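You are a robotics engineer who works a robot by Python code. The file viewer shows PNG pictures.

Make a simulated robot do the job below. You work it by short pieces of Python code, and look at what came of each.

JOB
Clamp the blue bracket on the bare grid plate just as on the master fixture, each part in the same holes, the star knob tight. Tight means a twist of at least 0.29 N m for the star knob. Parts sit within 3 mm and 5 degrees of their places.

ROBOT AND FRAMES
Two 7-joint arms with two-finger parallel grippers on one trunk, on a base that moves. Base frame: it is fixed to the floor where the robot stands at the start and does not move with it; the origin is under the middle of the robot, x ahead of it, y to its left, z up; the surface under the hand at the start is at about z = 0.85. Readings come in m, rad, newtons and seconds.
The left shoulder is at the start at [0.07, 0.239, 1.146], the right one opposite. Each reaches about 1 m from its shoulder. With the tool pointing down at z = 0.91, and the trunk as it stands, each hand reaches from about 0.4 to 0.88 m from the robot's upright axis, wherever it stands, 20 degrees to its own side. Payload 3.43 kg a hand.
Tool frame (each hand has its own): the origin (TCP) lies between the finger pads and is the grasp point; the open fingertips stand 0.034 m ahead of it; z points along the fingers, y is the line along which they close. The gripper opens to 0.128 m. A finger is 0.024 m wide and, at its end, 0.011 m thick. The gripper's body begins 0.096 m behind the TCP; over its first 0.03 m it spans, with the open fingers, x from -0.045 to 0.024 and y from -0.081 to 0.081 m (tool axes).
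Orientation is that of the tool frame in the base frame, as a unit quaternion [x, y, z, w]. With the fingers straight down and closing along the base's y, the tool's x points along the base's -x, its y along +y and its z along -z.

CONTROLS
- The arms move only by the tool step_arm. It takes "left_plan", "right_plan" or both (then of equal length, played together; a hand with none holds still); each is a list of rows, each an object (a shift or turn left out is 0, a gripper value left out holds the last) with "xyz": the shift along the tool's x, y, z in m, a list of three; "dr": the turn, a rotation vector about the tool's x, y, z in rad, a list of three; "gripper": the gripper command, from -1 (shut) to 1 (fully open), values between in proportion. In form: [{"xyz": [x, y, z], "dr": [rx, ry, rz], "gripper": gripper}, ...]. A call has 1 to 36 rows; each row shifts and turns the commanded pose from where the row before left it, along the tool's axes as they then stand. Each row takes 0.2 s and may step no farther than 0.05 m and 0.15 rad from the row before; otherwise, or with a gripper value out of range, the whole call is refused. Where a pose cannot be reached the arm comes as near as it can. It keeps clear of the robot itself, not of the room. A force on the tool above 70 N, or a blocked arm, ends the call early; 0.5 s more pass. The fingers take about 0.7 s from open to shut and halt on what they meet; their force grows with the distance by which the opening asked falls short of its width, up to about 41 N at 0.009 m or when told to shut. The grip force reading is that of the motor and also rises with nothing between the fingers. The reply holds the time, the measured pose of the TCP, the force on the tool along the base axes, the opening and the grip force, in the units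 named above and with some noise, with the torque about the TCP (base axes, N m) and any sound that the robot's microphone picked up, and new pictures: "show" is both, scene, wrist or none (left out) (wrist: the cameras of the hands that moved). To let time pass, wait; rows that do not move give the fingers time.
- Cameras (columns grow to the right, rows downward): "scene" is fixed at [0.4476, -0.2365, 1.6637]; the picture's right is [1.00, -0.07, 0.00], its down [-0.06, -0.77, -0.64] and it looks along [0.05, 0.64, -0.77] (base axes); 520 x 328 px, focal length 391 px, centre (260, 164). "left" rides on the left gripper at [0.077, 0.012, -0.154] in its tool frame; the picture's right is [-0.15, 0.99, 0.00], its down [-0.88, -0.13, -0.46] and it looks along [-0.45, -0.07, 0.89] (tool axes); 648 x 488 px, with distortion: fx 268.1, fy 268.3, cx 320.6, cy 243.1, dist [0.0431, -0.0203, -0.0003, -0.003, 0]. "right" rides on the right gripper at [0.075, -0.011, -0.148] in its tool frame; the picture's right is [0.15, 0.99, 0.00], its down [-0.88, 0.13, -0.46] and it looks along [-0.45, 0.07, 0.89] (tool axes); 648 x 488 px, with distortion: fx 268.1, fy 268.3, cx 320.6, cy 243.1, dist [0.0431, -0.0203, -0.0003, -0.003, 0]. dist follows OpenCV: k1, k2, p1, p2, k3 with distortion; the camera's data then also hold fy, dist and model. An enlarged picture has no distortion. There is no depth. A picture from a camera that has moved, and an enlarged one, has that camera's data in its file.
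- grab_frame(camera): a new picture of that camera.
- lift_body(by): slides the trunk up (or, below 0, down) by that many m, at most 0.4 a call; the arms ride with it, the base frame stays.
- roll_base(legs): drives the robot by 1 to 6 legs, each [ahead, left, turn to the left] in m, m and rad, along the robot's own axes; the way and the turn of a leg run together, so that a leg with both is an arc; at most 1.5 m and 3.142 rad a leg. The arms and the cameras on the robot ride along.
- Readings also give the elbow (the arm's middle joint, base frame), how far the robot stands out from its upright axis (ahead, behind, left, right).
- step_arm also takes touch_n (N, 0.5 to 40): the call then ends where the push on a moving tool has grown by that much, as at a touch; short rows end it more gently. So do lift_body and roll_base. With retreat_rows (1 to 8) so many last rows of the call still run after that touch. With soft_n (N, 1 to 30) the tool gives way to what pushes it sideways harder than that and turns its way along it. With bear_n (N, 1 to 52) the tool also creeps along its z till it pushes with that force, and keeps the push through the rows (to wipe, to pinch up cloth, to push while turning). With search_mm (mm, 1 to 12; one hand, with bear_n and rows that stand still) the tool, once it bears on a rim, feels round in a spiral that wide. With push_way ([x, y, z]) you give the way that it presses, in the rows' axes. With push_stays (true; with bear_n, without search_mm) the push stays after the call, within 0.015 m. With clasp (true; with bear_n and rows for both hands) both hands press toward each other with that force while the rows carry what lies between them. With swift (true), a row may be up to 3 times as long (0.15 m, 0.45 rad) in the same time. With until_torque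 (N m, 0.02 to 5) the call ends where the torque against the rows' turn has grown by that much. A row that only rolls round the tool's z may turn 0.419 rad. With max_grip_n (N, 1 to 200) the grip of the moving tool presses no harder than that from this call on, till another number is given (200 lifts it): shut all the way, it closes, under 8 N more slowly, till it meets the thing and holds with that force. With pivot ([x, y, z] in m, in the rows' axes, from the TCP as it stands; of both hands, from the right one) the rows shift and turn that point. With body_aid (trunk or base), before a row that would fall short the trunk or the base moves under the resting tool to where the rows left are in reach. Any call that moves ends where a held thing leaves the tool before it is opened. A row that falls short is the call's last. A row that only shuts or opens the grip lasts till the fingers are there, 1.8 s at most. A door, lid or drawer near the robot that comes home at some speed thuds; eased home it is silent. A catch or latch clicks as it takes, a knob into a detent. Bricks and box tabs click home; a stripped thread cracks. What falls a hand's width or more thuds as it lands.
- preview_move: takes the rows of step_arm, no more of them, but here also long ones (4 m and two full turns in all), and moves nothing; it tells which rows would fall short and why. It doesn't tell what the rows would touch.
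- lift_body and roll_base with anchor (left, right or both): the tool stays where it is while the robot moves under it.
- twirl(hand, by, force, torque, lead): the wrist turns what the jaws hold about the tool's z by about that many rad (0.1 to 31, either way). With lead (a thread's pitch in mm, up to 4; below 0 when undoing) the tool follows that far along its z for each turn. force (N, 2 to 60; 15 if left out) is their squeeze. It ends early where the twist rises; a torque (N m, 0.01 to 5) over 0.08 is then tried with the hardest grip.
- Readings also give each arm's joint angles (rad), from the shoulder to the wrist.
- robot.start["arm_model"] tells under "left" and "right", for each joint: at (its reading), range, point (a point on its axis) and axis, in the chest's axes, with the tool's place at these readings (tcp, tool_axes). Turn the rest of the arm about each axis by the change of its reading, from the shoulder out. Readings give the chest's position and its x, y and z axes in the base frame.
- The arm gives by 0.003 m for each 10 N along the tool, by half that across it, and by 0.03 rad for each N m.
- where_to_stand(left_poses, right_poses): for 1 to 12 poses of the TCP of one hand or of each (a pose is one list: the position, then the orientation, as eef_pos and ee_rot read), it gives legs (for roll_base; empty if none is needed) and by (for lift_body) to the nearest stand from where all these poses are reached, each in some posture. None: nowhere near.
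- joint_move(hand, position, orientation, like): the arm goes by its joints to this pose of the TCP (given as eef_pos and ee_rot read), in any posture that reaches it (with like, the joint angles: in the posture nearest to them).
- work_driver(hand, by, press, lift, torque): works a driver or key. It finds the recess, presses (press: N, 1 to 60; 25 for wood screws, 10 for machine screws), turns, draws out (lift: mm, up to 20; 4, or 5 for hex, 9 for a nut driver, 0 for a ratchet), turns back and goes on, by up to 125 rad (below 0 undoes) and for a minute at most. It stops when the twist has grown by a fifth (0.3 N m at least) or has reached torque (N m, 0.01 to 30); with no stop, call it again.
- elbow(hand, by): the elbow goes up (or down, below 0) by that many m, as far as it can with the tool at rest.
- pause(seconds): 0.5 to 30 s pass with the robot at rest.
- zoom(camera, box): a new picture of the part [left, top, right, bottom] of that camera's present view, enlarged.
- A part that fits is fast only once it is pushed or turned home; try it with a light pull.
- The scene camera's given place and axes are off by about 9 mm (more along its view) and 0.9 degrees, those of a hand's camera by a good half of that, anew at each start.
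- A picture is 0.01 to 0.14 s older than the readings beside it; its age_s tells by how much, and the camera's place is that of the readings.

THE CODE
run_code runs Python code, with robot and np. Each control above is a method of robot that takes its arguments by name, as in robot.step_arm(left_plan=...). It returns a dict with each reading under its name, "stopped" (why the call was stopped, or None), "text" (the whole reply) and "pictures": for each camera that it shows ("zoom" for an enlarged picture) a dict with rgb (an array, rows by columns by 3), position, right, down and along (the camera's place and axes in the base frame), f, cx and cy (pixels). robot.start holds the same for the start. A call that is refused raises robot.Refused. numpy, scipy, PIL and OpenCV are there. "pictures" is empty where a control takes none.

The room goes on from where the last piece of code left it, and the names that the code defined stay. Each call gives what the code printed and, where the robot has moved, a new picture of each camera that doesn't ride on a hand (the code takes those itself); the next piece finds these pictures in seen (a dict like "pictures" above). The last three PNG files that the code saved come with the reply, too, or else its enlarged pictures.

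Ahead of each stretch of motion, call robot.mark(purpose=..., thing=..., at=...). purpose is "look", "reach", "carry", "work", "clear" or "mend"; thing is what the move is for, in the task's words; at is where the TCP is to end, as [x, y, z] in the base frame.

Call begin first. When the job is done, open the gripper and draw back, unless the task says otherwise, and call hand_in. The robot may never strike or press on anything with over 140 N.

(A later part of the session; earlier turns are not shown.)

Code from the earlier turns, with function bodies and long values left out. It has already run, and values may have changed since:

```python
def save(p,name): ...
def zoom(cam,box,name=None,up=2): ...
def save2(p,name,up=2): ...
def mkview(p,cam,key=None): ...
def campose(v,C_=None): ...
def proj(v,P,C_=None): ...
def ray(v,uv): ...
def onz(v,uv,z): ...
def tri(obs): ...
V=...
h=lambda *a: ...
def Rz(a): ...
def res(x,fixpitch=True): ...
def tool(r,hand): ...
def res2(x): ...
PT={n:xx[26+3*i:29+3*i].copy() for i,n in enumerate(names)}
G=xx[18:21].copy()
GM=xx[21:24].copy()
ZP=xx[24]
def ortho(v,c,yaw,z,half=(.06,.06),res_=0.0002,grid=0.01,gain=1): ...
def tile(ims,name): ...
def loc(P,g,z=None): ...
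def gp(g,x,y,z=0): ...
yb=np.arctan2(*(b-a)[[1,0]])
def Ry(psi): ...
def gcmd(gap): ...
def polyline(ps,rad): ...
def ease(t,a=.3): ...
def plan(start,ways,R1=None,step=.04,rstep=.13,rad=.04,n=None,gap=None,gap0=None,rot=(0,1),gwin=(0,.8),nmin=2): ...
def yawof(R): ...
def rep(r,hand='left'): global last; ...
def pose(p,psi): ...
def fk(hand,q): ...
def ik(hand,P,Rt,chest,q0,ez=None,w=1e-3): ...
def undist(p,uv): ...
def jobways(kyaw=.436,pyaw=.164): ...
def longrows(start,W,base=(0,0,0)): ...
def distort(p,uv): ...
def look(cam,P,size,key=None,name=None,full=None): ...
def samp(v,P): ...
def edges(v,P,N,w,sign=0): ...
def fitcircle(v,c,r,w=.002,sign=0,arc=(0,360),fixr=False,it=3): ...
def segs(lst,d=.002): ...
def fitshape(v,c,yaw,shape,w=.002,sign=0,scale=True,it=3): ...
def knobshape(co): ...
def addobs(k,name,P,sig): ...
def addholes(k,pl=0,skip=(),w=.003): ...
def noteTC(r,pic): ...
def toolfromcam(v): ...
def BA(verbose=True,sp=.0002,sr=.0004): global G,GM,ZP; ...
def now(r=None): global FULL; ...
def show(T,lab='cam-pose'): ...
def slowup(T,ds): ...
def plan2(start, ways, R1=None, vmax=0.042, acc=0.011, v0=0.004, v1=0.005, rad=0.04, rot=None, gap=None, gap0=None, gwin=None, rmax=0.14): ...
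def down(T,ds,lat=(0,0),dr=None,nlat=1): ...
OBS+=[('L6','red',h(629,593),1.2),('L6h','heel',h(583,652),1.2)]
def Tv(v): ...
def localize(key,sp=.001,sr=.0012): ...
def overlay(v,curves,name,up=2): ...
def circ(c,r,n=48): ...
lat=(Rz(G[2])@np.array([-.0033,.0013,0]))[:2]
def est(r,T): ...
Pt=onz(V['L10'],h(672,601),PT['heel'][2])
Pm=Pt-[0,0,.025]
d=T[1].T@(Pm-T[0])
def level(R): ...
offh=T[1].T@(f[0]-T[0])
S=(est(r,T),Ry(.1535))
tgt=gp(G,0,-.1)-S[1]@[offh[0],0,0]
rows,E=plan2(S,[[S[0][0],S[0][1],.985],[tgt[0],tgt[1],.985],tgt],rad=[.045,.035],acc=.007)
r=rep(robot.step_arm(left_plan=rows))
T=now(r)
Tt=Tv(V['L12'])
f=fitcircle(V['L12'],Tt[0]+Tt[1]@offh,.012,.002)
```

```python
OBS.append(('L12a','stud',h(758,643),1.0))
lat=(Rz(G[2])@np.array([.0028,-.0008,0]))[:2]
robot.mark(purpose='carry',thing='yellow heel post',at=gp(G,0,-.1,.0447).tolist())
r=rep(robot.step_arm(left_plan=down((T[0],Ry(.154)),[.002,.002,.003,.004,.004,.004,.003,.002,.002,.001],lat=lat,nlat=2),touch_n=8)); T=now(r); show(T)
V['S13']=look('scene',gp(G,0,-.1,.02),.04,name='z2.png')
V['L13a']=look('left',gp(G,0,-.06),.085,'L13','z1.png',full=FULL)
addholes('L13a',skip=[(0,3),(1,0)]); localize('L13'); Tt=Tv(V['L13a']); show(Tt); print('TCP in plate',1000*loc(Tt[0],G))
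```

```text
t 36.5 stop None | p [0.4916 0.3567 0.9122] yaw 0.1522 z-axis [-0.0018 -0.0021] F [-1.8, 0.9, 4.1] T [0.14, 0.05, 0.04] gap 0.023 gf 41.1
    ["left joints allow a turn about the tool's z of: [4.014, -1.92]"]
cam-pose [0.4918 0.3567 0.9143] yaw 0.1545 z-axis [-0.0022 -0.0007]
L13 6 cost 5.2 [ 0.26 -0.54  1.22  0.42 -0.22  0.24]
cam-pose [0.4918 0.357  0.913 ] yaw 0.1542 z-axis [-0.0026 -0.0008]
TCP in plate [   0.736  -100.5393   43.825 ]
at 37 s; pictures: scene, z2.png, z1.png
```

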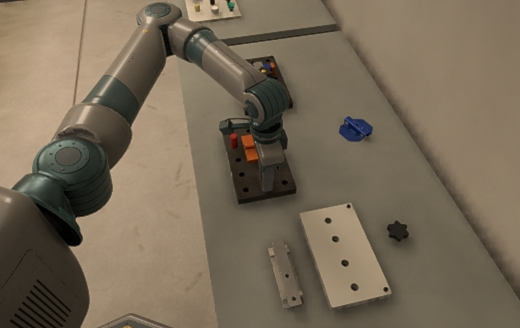

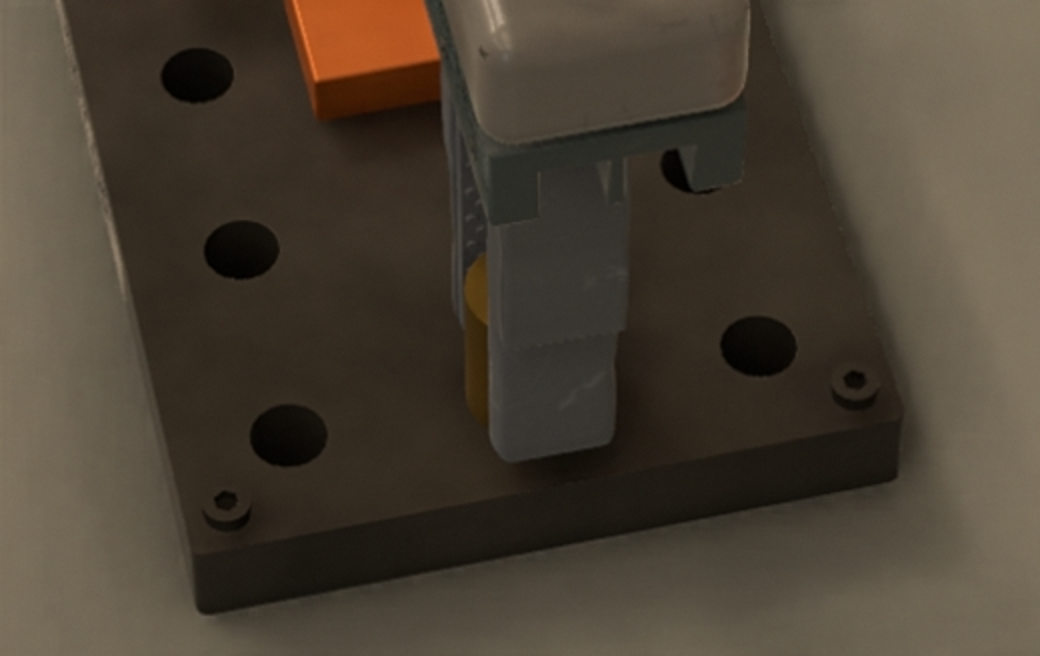

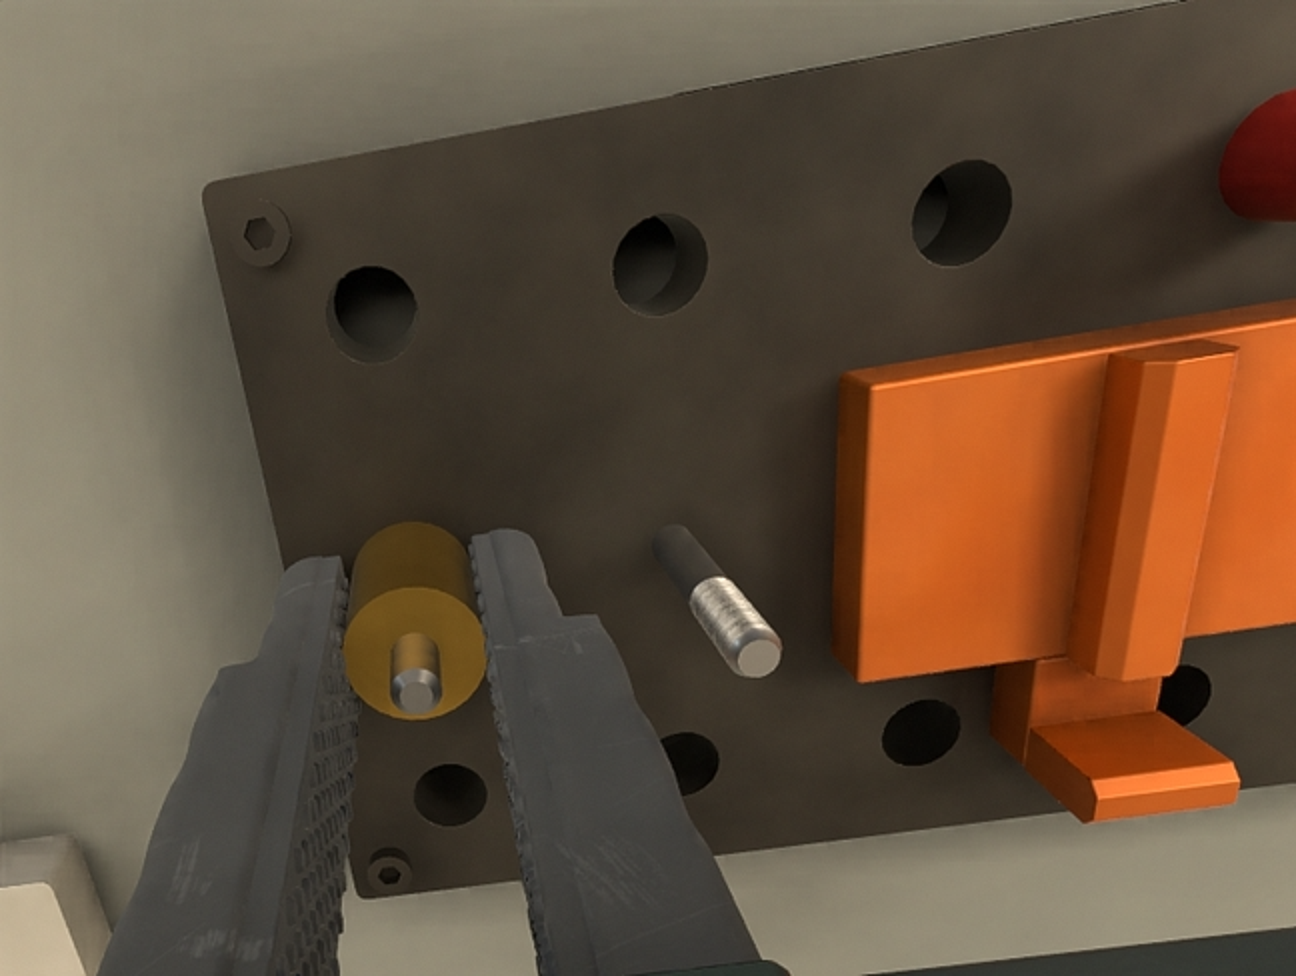

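```python
OBS.append(('L13a','stud',h(756,659),1.0))
BA(False,sp=.0008,sr=.001); print(G,ZP,PT['stud'],PT['brk'])
SH_b=segs([((-41,-6),(-41,6)),((41,-6),(41,6)),((38,7.8),(-38,7.8))])
f=fitshape(V['L1b'],PT['brk'],yb,SH_b,.001); print(f); ybr=f[1]
robot.mark(purpose='clear',thing='yellow heel post',at=T[0].tolist())
r=rep(robot.step_arm(left_plan=[{'xyz':[0,0,-.0025],'gripper':gcmd(.036)},{'gripper':gcmd(.036)}])); T=now(r)
assert r['left_finger_gap']>.03
S=(est(r,T),Ry(.154))
tgt=np.array([PT['brk'][0],PT['brk'][1],.893])
rows,E=plan2(S,[[S[0][0],S[0][1],.99],[tgt[0],tgt[1],.965],tgt],Ry(ybr),rad=[.035,.045],acc=.009,rot=(.05,.04))
print(len(rows)); pv=robot.preview_move(left_plan=rows)['text']; print(pv); assert 'every row' in pv
robot.mark(purpose='reach',thing='blue bracket',at=tgt.tolist())
r=rep(robot.step_arm(left_plan=rows)); T=now(r); show(E,'aim'); show(T); print(r['left_joint angles'],r['left_elbow'])
V['L14']=look('left',PT['brk']-[0,0,.01],.055,'L14','z1.png',full=FULL)
V['S14']=look('scene',PT['brk'],.055,name='z2.png')
tile([ortho(V['L14'],T[0],yawof(T[1]),PT['brk'][2])],'z3.png')
```

```text
[0.4751 0.4561 0.1605] 0.8692732604778306 [0.4831 0.4067 0.9218] [0.7677 0.556  0.8685]
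(array([0.768 , 0.5562, 0.8685]), np.float64(-1.01750035914926), np.float64(1.0006562039029578), np.float64(2.108026769858593e-05))
t 37.4 stop None | p [0.4928 0.3556 0.9143] yaw 0.1522 z-axis [-0.0038 -0.0023] F [-0.7, -0.1, 0.6] T [0.02, 0.02, 0.04] gap 0.0363 gf 0.1
    ["left joints allow a turn about the tool's z of: [4.014, -1.92]"]
16
every row is in reach
t 41.8 stop None | p [0.7653 0.5563 0.8932] yaw -1.0194 z-axis [ 0.0045 -0.0002] F [-0.2, -0.3, -0.3] T [0.01, 0.0, 0.01] gap 0.0363 gf 0.0
    ["left joints allow a turn about the tool's z of: [1.92, -4.014]"]
aim [0.7677 0.556  0.893 ] yaw -1.0175 z-axis [0. 0.]
cam-pose [0.7659 0.5575 0.8932] yaw -1.0176 z-axis [ 0.0023 -0.0004]
[1.319, 1.36, -1.265, 1.002, 1.494, -1.585, -0.995] [0.4236, 0.533, 1.1293]
at 42 s; pictures: scene, z1.png, z2.png, z3.png
```

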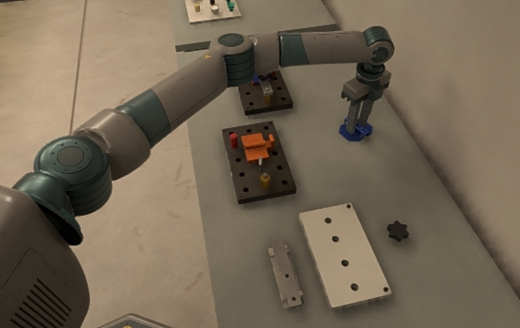

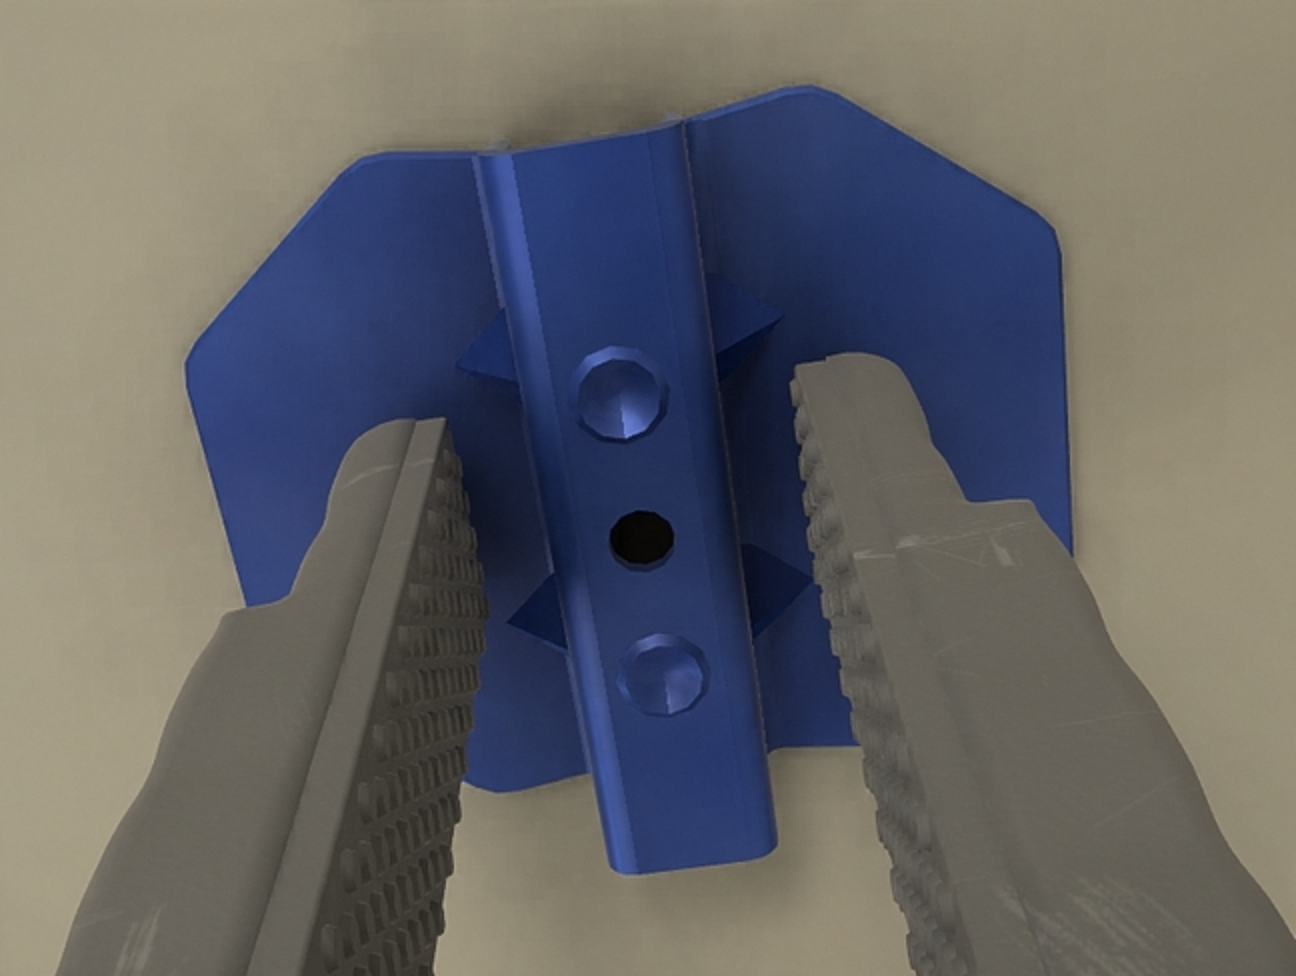

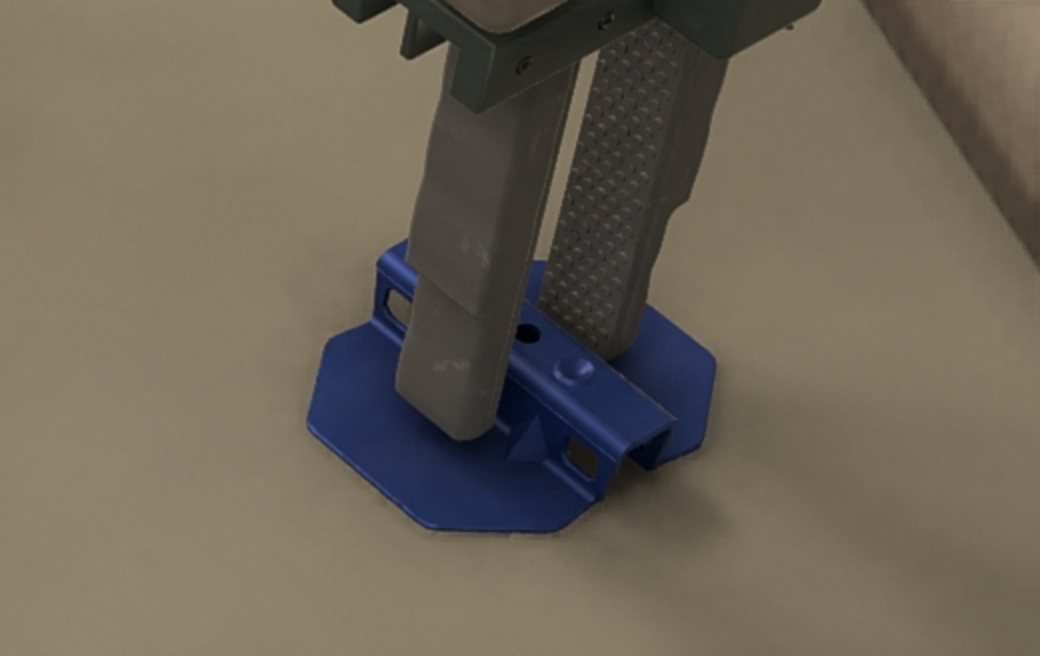

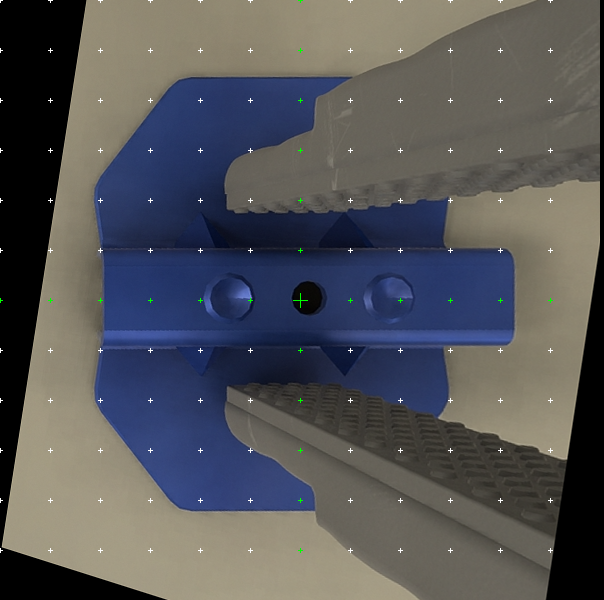

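```python
robot.mark(purpose='reach',thing='blue bracket',at=[PT['brk'][0],PT['brk'][1],.8895])
r=rep(robot.step_arm(left_plan=[{'xyz':[-.0016,.0004,.0035],'gripper':gcmd(.03)},{'gripper':-1}])); T=now(r); show(T)
V['L15']=look('left',PT['brk']-[0,0,.01],.055,'L15',full=FULL)
f=fitcircle(V['L15'],[T[0][0],T[0][1],PT['brk'][2]],.0034,.0015,1); offb=T[1].T@(f[0]-T[0]); print(f,1000*offb)
assert .017<r['left_finger_gap']<.0205 and np.linalg.norm(r['left_ft_force'])<6
Tg=T; S=(est(r,T),Ry(-1.018))
tgt=gp(G,0,.025)-Ry(G[2])@[offb[0],0,0]; tgt[2]=ZP+.0352+offb[2]+.036
rows,E=plan2(S,[[S[0][0],S[0][1],.99],[tgt[0],tgt[1],.995],tgt],Ry(G[2]),rad=[.07,.03],acc=.008,rot=(.03,.025))
print(len(rows)); pv=robot.preview_move(left_plan=rows)['text']; print(pv); assert 'every row' in pv
robot.mark(purpose='carry',thing='blue bracket',at=[tgt[0],tgt[1],tgt[2]-.036])
r=rep(robot.step_arm(left_plan=rows)); T=now(r); show(E,'aim'); show(T); print(r['left_joint angles'],r['left_elbow'])
V['S16']=look('scene',gp(G,0,.025,.03),.06,name='z2.png')
V['L16a']=look('left',gp(G,0,-.07),.075,'L16',full=FULL)
V['L16b']=look('left',gp(G,0,.045,.01),.085,'L16','z1.png',full=FULL)
V['L16']=look('left',T[0]-[0,0,.03],.055,'L16',full=FULL)
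print(addholes('L16a',skip=[(1,0)]),addholes('L16b',skip=[(0,3)])); localize('L16'); Tt=Tv(V['L16']); show(Tt); print('TCP in plate',1000*loc(Tt[0],G))
f=fitcircle(V['L16'],Tt[0]+Tt[1]@offb,.0034,.0015,1); print(f,1000*loc(f[0],G))
tile([ortho(V[k],gp(G,0,.025),G[2],f[0][2]) for k in('L16','S16')],'z3.png')
```

```text
t 42.4 stop None | p [0.7675 0.5561 0.8918] yaw -1.0177 z-axis [ 0.0008 -0.0027] F [-1.9, 0.0, 6.3] T [0.0, -0.03, -0.02] gap 0.0194 gf 40.7
    ["left joints allow a turn about the tool's z of: [1.92, -4.014]"]
cam-pose [0.7678 0.5576 0.8926] yaw -1.0169 z-axis [ 0.0014 -0.0029]
(array([0.7684, 0.5568, 0.8685]), np.float64(0.003110765621876293), np.float64(0.0001100837208078667)) [-0.9072  0.1064 24.163 ]
Traceback (most recent call last):
  File "code35", line 6, in <module>
    assert .017<r['left_finger_gap']<.0205 and np.linalg.norm(r['left_ft_force'])<6
           ^^^^^^^^^^^^^^^^^^^^^^^^^^^^^^^^^^^^^^^^^^^^^^^^^^^^^^^^^^^^^^^^^^^^^^^^
AssertionError
at 42 s; pictures: scene, 180_zoom.png
```

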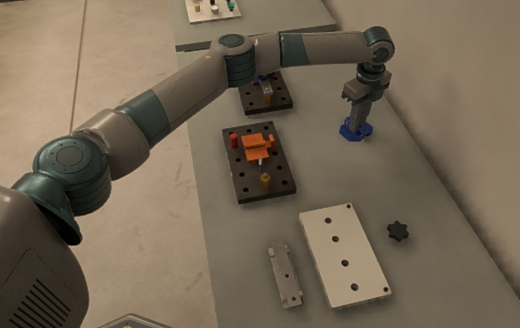

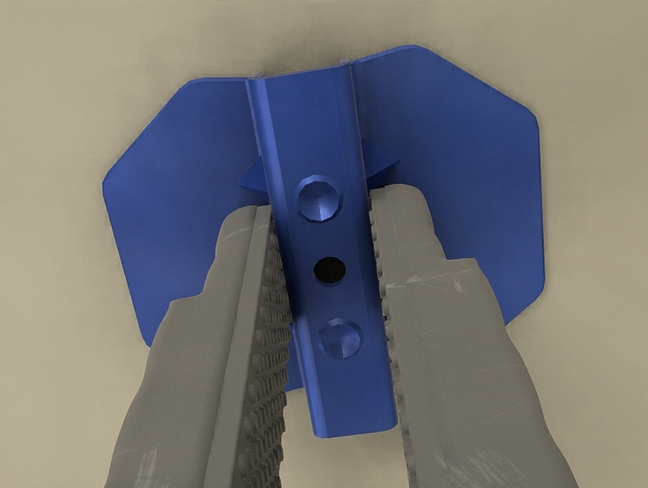

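```python
offb=np.array([-.0007,0,.0236])
Tg=T; S=(np.array([.7676,.5562,.890]),Ry(-1.018))
tgt=gp(G,0,.025)-Ry(G[2])@[offb[0],0,0]; tgt[2]=ZP+.0352+offb[2]+.036
rows,E=plan2(S,[[S[0][0],S[0][1],.99],[tgt[0],tgt[1],.995],tgt],Ry(G[2]),rad=[.07,.03],acc=.008,rot=(.03,.025))
print(len(rows)); pv=robot.preview_move(left_plan=rows)['text']; print(pv); assert 'every row' in pv
robot.mark(purpose='carry',thing='blue bracket',at=[tgt[0],tgt[1],tgt[2]-.036])
r=rep(robot.step_arm(left_plan=rows)); T=now(r); show(E,'aim'); show(T); print(r['left_joint angles'],r['left_elbow'])
V['S16']=look('scene',gp(G,0,.025,.03),.06,name='z2.png')
V['L16a']=look('left',gp(G,0,-.07),.075,'L16',full=FULL)
V['L16b']=look('left',gp(G,0,.045,.01),.085,'L16','z1.png',full=FULL)
V['L16']=look('left',T[0]-[0,0,.03],.055,'L16',full=FULL)
print(addholes('L16a',skip=[(1,0)]),addholes('L16b',skip=[(0,3)])); localize('L16'); Tt=Tv(V['L16']); show(Tt); print('TCP in plate',1000*loc(Tt[0],G))
f=fitcircle(V['L16'],Tt[0]+Tt[1]@offb,.0034,.0015,1); print(f,1000*loc(f[0],G))
tile([ortho(V[k],gp(G,0,.025),G[2],f[0][2]) for k in('L16','S16')],'z3.png')
```

```text
15
every row is in reach
t 45.8 stop None | p [0.4706 0.4795 0.9637] yaw 0.1602 z-axis [-0.0033 -0.0083] F [-1.0, -0.1, -1.9] T [0.02, 0.01, 0.01] gap 0.0194 gf 41.4
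    ["left joints allow a turn about the tool's z of: [3.665, -2.269]"]
aim [0.4704 0.4807 0.9641] yaw 0.1605 z-axis [0. 0.]
cam-pose [0.4713 0.4768 0.9644] yaw 0.1586 z-axis [-0.0015 -0.0055]
[1.506, 2.018, -1.367, 2.162, 1.679, -1.674, 0.703] [0.1649, 0.6252, 1.1615]
4 6
L16 10 cost 6.4 [ 2.44 -0.1   0.48  0.19  0.14 -0.92]
cam-pose [0.4714 0.4793 0.9639] yaw 0.1594 z-axis [-0.0017 -0.0058]
TCP in plate [ 0.0094 23.4976 94.6421]
(array([0.4728, 0.4793, 0.9403]), np.float64(0.0033004203256868626), np.float64(8.028031788957584e-05)) [ 1.4428 23.3018 71.0407]
at 46 s; pictures: scene, z2.png, z1.png, z3.png
```

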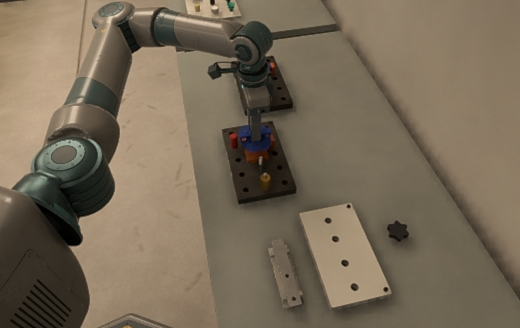

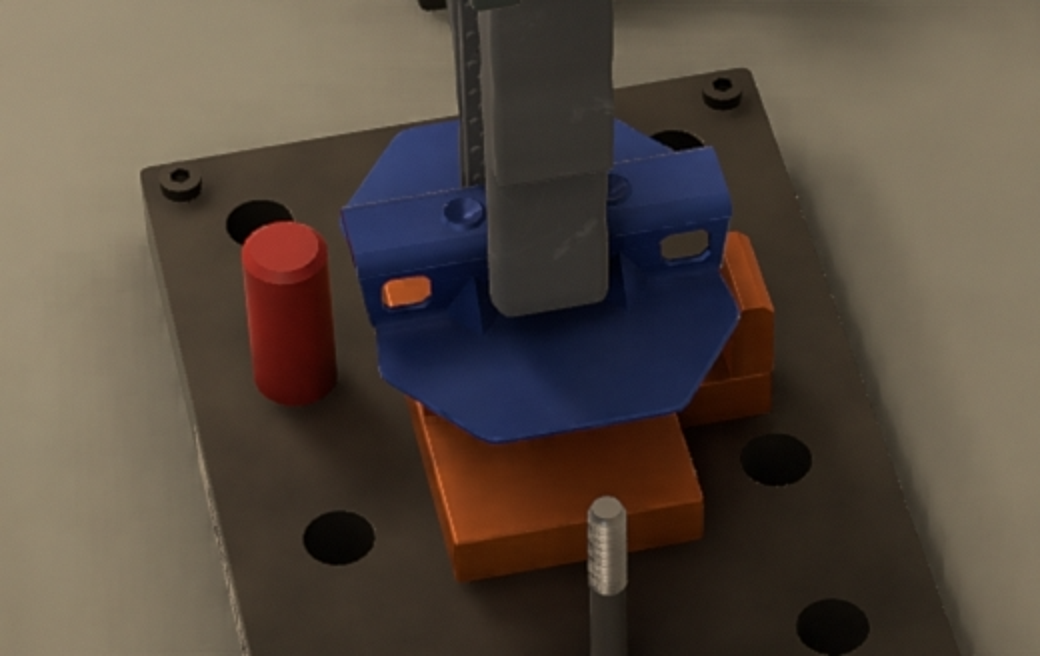

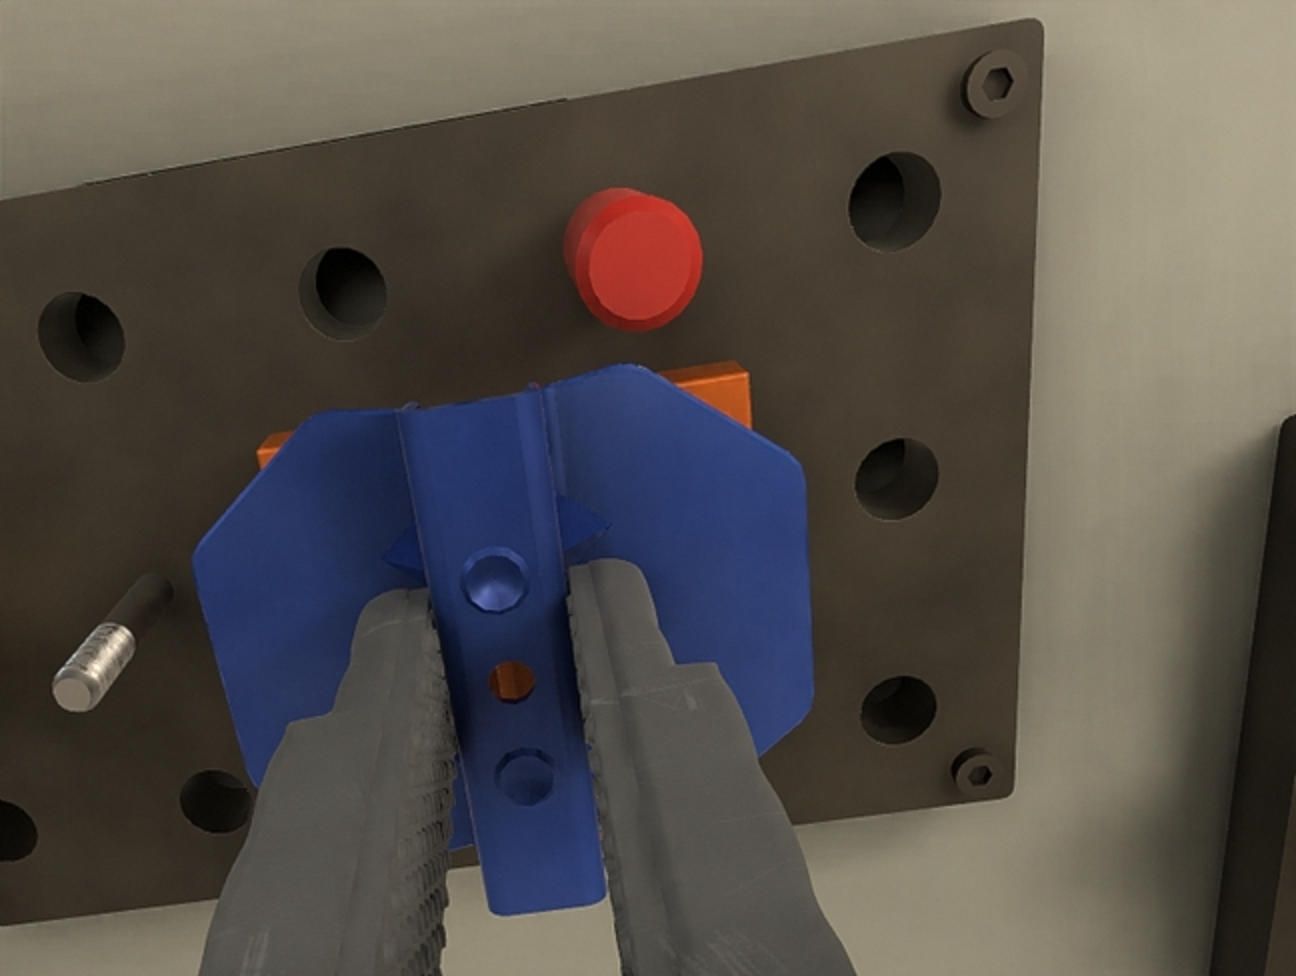

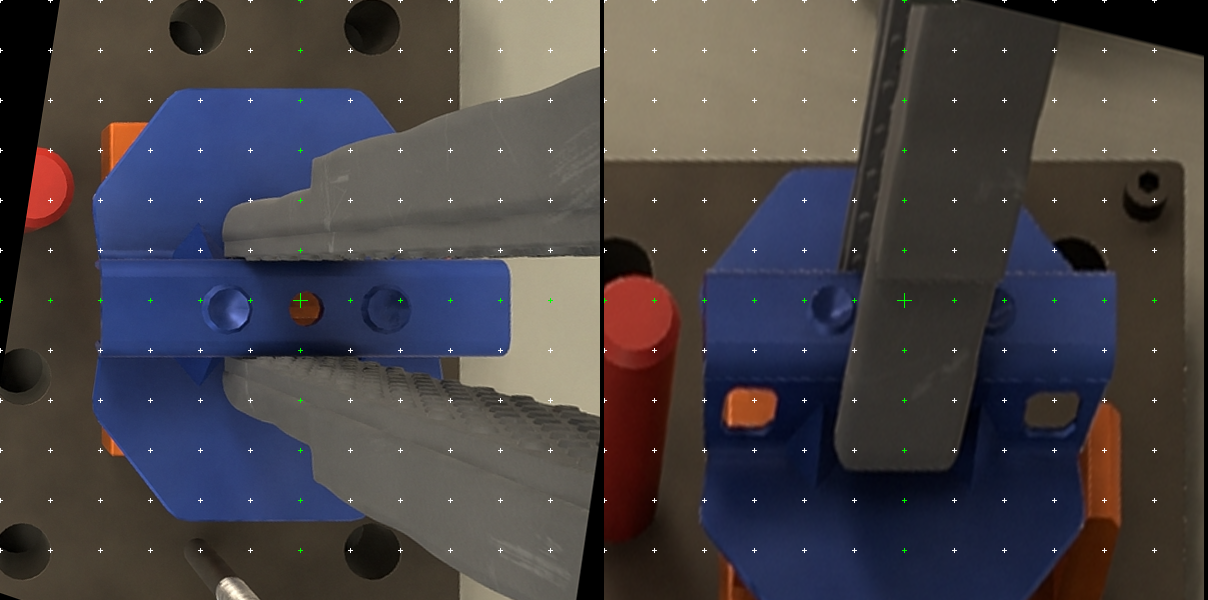

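```python
OBS.append(('L16b','stud',h(72,695),1.0))
lat=(Rz(G[2])@np.array([-.0010,.0016,0]))[:2]
robot.mark(purpose='carry',thing='blue bracket',at=gp(G,-.001,.025,.0588).tolist())
r=rep(robot.step_arm(left_plan=down((T[0],Ry(.16)),[.003,.003,.005,.005,.005,.004,.004,.003,.003,.002,.002,.001],lat=lat,dr=[.003,-.001,0],nlat=2),touch_n=7)); T=now(r); show(T)
V['S17']=look('scene',gp(G,0,.025,.02),.06,name='z2.png')
V['L17b']=look('left',gp(G,0,.02,.01),.1,'L17','z1.png',full=FULL)
print(addholes('L17b',skip=[(0,3),(1,0)])); localize('L17'); Tt=Tv(V['L17b']); show(Tt); print('TCP in plate',1000*loc(Tt[0],G))
tile([ortho(V[k],gp(G,0,.025),G[2],ZP+.0352) for k in('L17b','S17')]+[ortho(V['Sm'],gp(GM,0,.025),GM[2],ZP+.0352)],'z3.png')
```

```text
t 48.6 stop stopped in row 12 (left hand): the force on the tool changed by as much as was asked; the commanded pose now lies on the row's line, as far along as the tool got | p [0.4709 0.4817 0.9278] yaw 0.1581 z-axis [-0.0002  0.002 ] F [-0.4, 0.4, 1.2] T [-0.03, 0.0, 0.02] gap 0.0194 gf 40.9
    ["left joints allow a turn about the tool's z of: [3.665, -2.269]", "stopped in row 12 (left hand): the force on the tool changed by as much as was asked; the commanded pose now lies on the row's line, as far along as the tool got"]
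cam-pose [0.4699 0.4804 0.9282] yaw 0.1573 z-axis [0.001 0.001]
8
L17 8 cost 4.6 [ 0.93  0.44  0.07  0.07  0.41 -0.91]
cam-pose [0.4703 0.4814 0.9283] yaw 0.1583 z-axis [0.001  0.0009]
TCP in plate [-0.7516 25.7441 59.0686]
at 49 s; pictures: scene, z2.png, z1.png, z3.png
```

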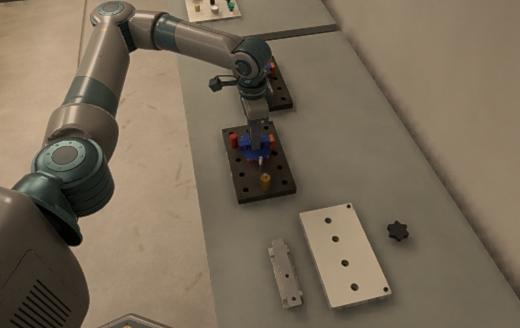

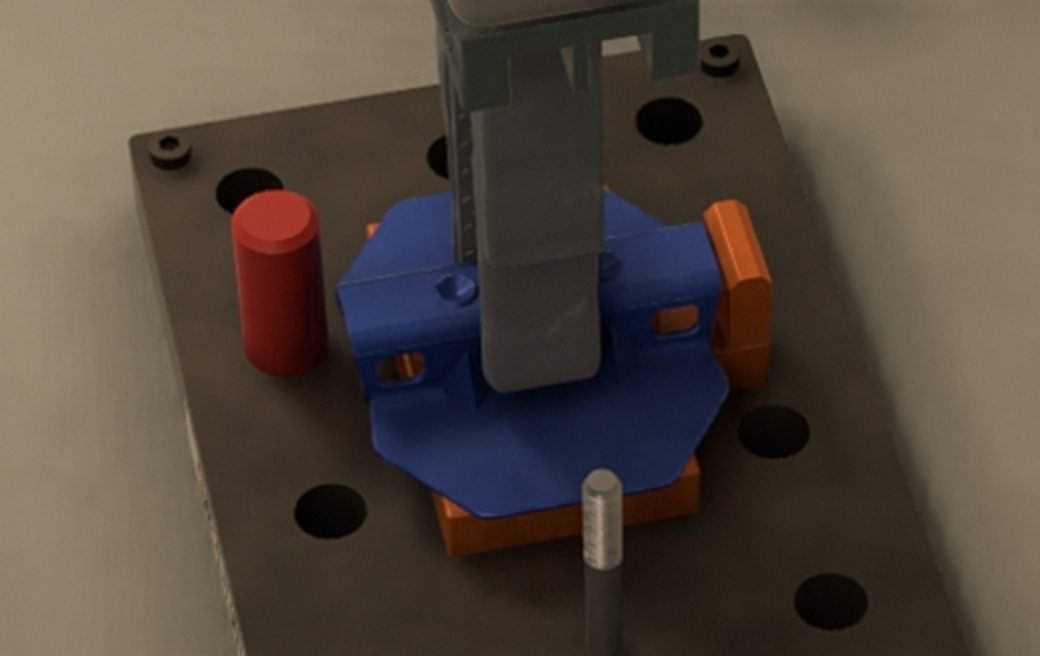

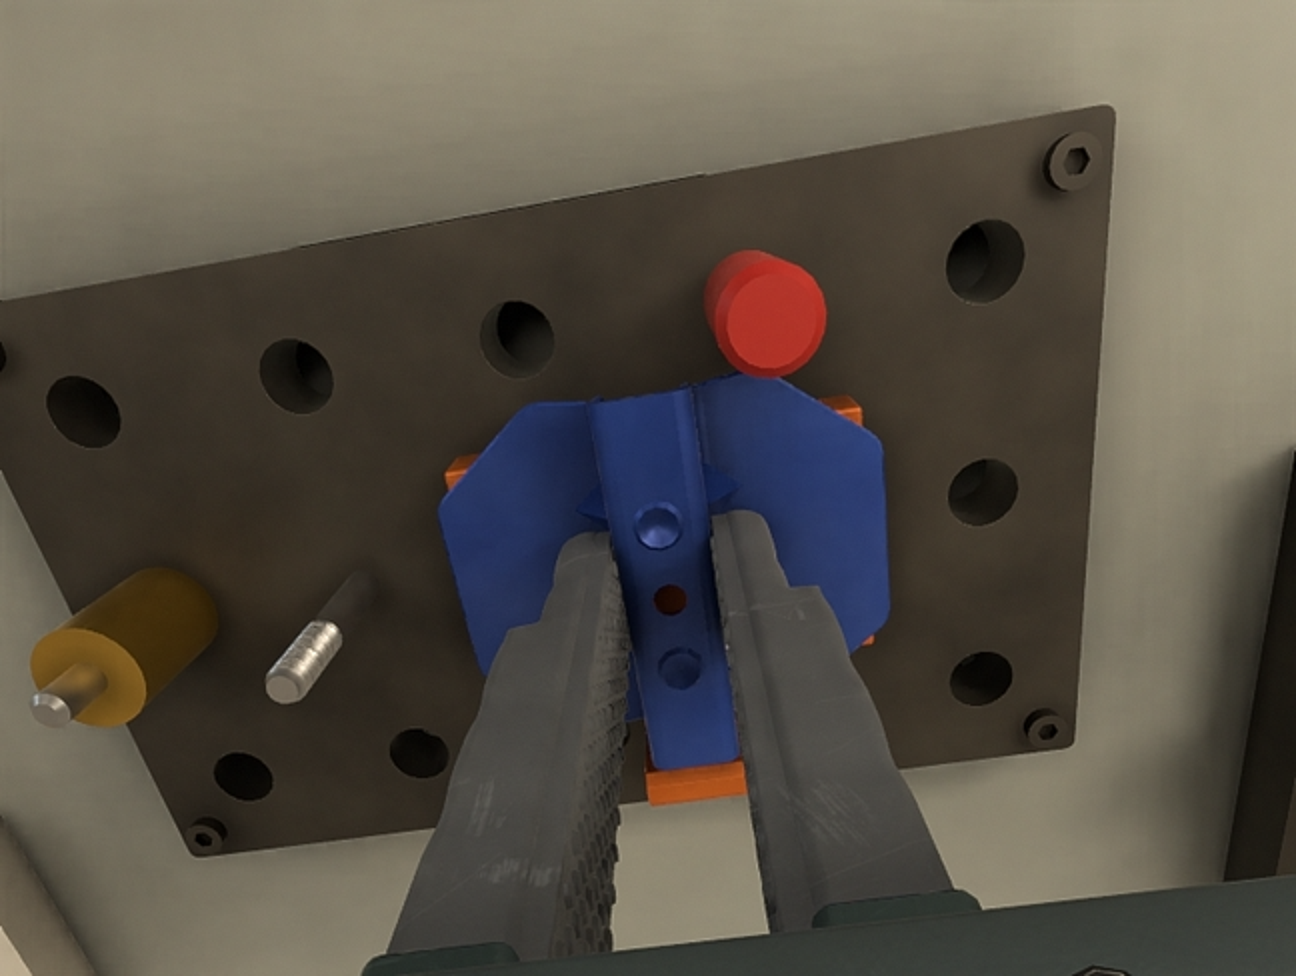

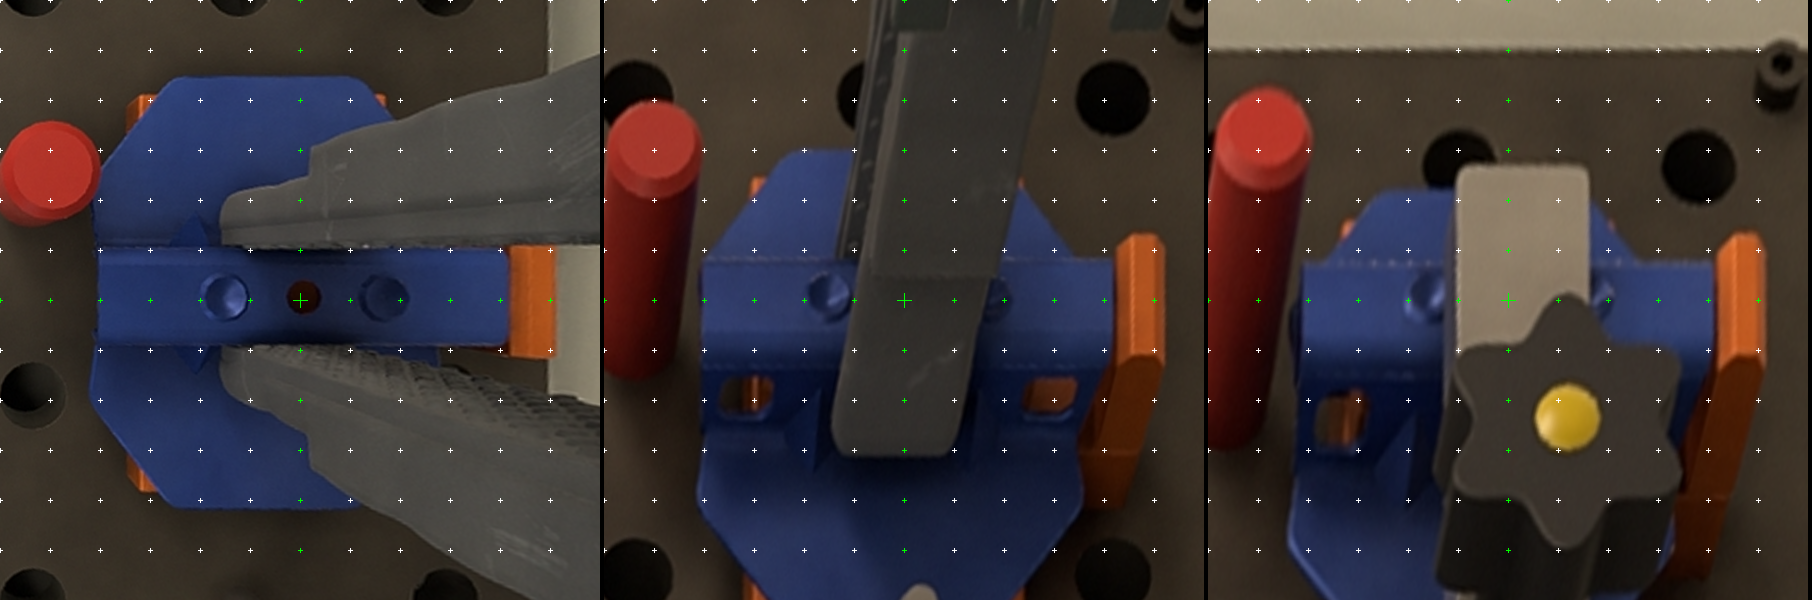

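```python
OBS.append(('L17b','stud',h(284,688),1.0))
ds=PT['strap2']-PT['strap1']; ys=np.arctan2(ds[1],ds[0])-np.pi/2; print(ys,np.linalg.norm(ds))
robot.mark(purpose='clear',thing='blue bracket',at=T[0].tolist())
r=rep(robot.step_arm(left_plan=[{'gripper':gcmd(.044)}])); T=now(r)
assert r['left_finger_gap']>.03
S=(est(r,T),Ry(.159))
tgt=PT['strap2']+Rz(ys)@[0,.014,0]; tgt[2]=.894
rows,E=plan2(S,[[S[0][0],S[0][1],.995],[tgt[0],tgt[1],.975],tgt],Ry(ys-np.pi/2),rad=[.04,.05],acc=.009,rot=(.035,.04))
print(len(rows)); pv=robot.preview_move(left_plan=rows)['text']; print(pv); assert 'every row' in pv
robot.mark(purpose='reach',thing='clamp strap',at=tgt.tolist())
r=rep(robot.step_arm(left_plan=rows)); T=now(r); show(E,'aim'); show(T); print(r['left_joint angles'],r['left_elbow'])
V['L18']=look('left',PT['strap2']-ds*.2,.07,'L18','z1.png',full=FULL)
V['S18']=look('scene',gp(G,0,0,.02),.1,name='z2.png')
for n in('strap1','strap2'):
    f=fitcircle(V['L18'],PT[n],.0046,.0025,1); print(n,f,1000*T[1].T@(f[0]-T[0]))
```

```text
0.15986601549487478 0.049979812263492615
t 49.2 stop None | p [0.4678 0.481  0.9279] yaw 0.1581 z-axis [-0.002  -0.0002] F [0.8, -0.1, -0.4] T [0.01, -0.01, -0.01] gap 0.0446 gf 0.0
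    ["left joints allow a turn about the tool's z of: [3.665, -2.269]"]
17
every row is in reach
t 53.1 stop None | p [0.5199 0.13   0.8916] yaw -1.4094 z-axis [0.0011 0.0043] F [0.2, 0.0, -1.2] T [0.0, 0.03, 0.02] gap 0.0446 gf 0.1
    ["left joints allow a turn about the tool's z of: [3.142, -2.793]"]
aim [0.5176 0.1308 0.894 ] yaw -1.4109 z-axis [0. 0.]
cam-pose [0.5219 0.1295 0.8916] yaw -1.4077 z-axis [0.0009 0.0018]
[1.337, 1.141, -1.34, 2.351, 1.508, -1.655, 0.176] [0.4872, 0.4685, 1.1059]
strap1 (array([0.5283, 0.0662, 0.8732]), np.float64(0.0046141959399595795), np.float64(4.902101091091909e-05)) [-63.5305  -3.9359  18.2783]
strap2 (array([0.5203, 0.1155, 0.8732]), np.float64(0.00466224738414389), np.float64(3.54980263723389e-05)) [-13.6401  -3.8799  18.3472]
at 53 s; pictures: scene, z1.png, z2.png
```

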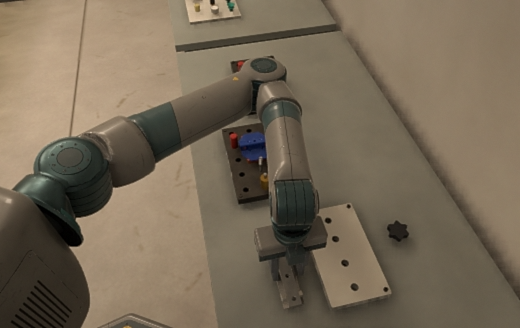

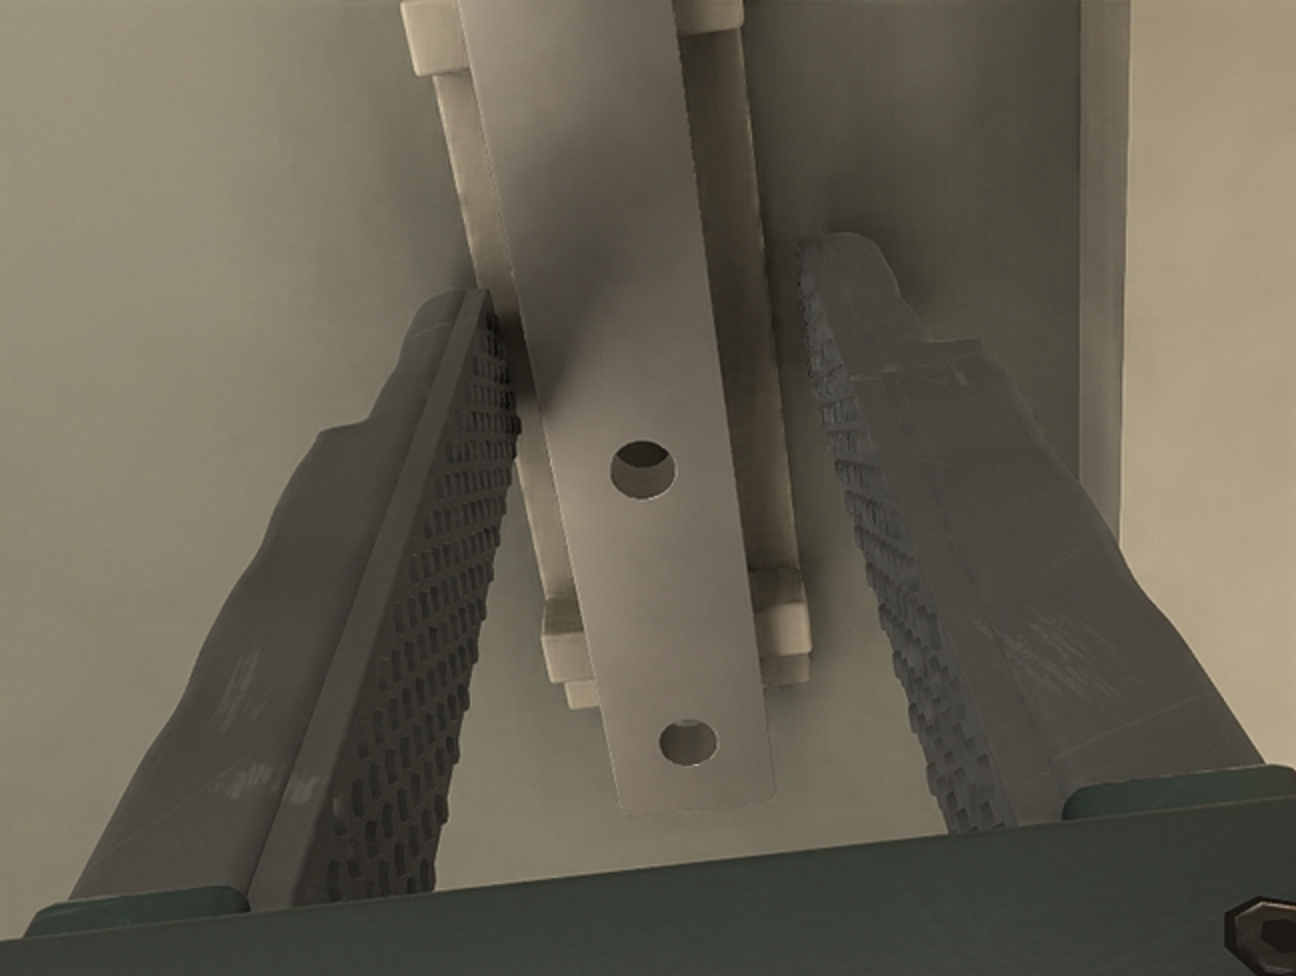

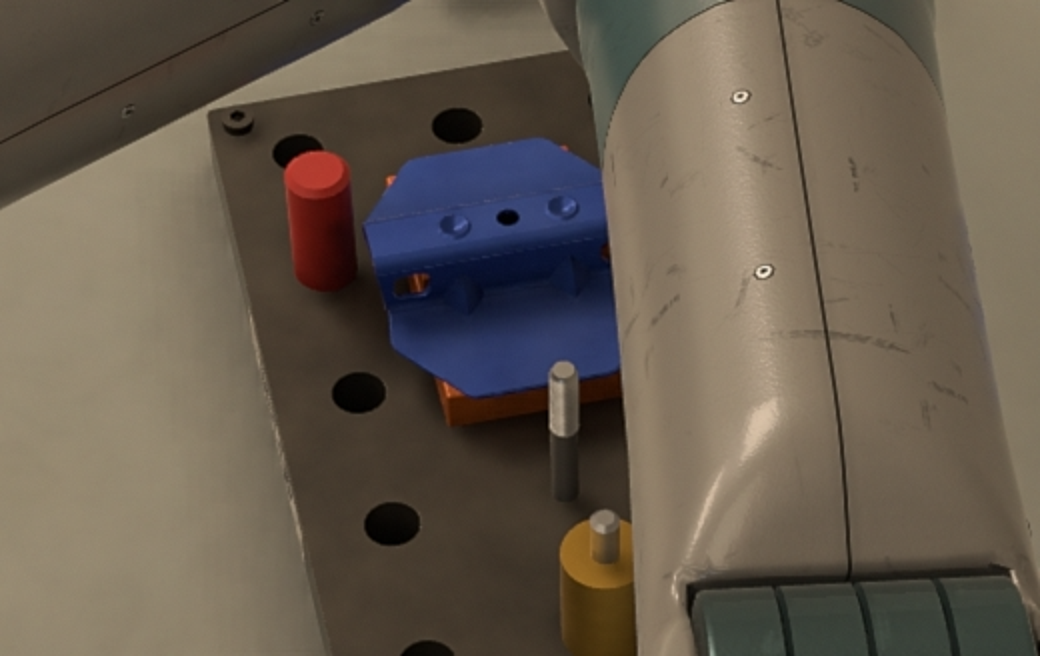

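```python
for n in('strap1','strap2'): addobs('L18',n,fitcircle(V['L18'],PT[n],.0046,.0025,1)[0],1e-4)
robot.mark(purpose='reach',thing='clamp strap',at=[.5176,.1305,.893])
r=rep(robot.step_arm(left_plan=[{'xyz':[0,-.0033,-.0012],'gripper':gcmd(.040)},{'xyz':[0,-.0003,0],'gripper':gcmd(.034)},{'gripper':-1}])); T=now(r); show(T)
V['L19']=look('left',PT['strap2']-ds*.2,.07,'L19',full=FULL)
for n in('strap1','strap2'):
    f=fitcircle(V['L19'],PT[n],.0046,.0025,1); print(n,f,1000*T[1].T@(f[0]-T[0]))
offs=T[1].T@(f[0]-T[0])
assert .023<r['left_finger_gap']<.0265 and np.linalg.norm(r['left_ft_force'])<10
Tg=T; S=(est(r,T),Ry(-1.410))
tgt=gp(G,0,-.05)-S[1]@[offs[0],0,0]; tgt[2]=ZP+.0705+offs[2]
rows,E=plan2(S,[[S[0][0],S[0][1],.985],[tgt[0],tgt[1],.985],tgt],rad=[.07,.025],acc=.008)
print(len(rows)); pv=robot.preview_move(left_plan=rows)['text']; print(pv); assert 'every row' in pv
robot.mark(purpose='carry',thing='clamp strap',at=[tgt[0],tgt[1],tgt[2]-.0255])
r=rep(robot.step_arm(left_plan=rows)); T=now(r); show(E,'aim'); show(T); print(r['left_joint angles'],r['left_elbow'])
V['S20']=look('scene',gp(G,0,-.06,.05),.05,name='z2.png')
V['L20a']=look('left',gp(G,0,-.04),.1,'L20','z3.png',full=FULL)
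V['L20b']=look('left',gp(G,0,.06,.01),.085,'L20',full=FULL)
V['L20']=look('left',gp(G,0,-.07,.07),.04,'L20','z1.png',full=FULL)
print(addholes('L20a',skip=[(1,0),(0,3)]),addholes('L20b',skip=[(0,3)])); localize('L20'); Tt=Tv(V['L20']); show(Tt); print('TCP in plate',1000*loc(Tt[0],G))
for dx in(0,-.05):
    f=fitcircle(V['L20'],Tt[0]+Tt[1]@(offs+[dx,0,0]),.0046,.002); print(f,1000*loc(f[0],G))
```

```text
t 54.5 stop None | p [0.5158 0.1297 0.8952] yaw -1.4079 z-axis [0.0013 0.0015] F [0.3, 0.0, 0.0] T [-0.03, -0.02, 0.02] gap 0.0253 gf 41.1
    ["left joints allow a turn about the tool's z of: [3.142, -2.793]"]
cam-pose [0.5168 0.1293 0.8948] yaw -1.4077 z-axis [0.002  0.0021]
strap1 (array([0.527 , 0.0659, 0.8732]), np.float64(0.004655984238726348), np.float64(4.6273906652748425e-05)) [-64.208   -0.2991  21.4761]
strap2 (array([0.519 , 0.1152, 0.8732]), np.float64(0.004667358271542578), np.float64(4.34173488750556e-05)) [-14.2546  -0.1951  21.5487]
14
every row is in reach
t 57.8 stop None | p [0.4791 0.422  0.9619] yaw -1.4079 z-axis [0. 0.] F [0.1, -0.1, -3.4] T [-0.01, -0.02, 0.02] gap 0.0253 gf 40.9
    ["left joints allow a turn about the tool's z of: [2.269, -3.665]"]
aim [0.4808 0.4208 0.9613] yaw -1.4100 z-axis [0. 0.]
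cam-pose [0.4807 0.4223 0.9613] yaw -1.4062 z-axis [0.0003 0.0024]
[1.463, 1.923, -1.328, 2.262, 1.686, -1.655, -0.668] [0.2041, 0.62, 1.1669]
4 5
L20 9 cost 6.3 [-0.53  0.52  0.07 -0.37 -0.99  1.24]
cam-pose [0.48   0.4218 0.9615] yaw -1.4078 z-axis [0.    0.002]
TCP in plate [ -0.6626 -34.6739  92.1861]
(array([0.4823, 0.4078, 0.9399]), np.float64(0.004686596662233376), np.float64(3.708565820490775e-05)) [ -0.6582 -48.8103  70.6091]
(array([0.4903, 0.3584, 0.9398]), np.float64(0.0046443580261903376), np.float64(3.5707351329119716e-05)) [ -0.6426 -98.8589  70.5099]
at 58 s; pictures: scene, z2.png, z3.png, z1.png
```

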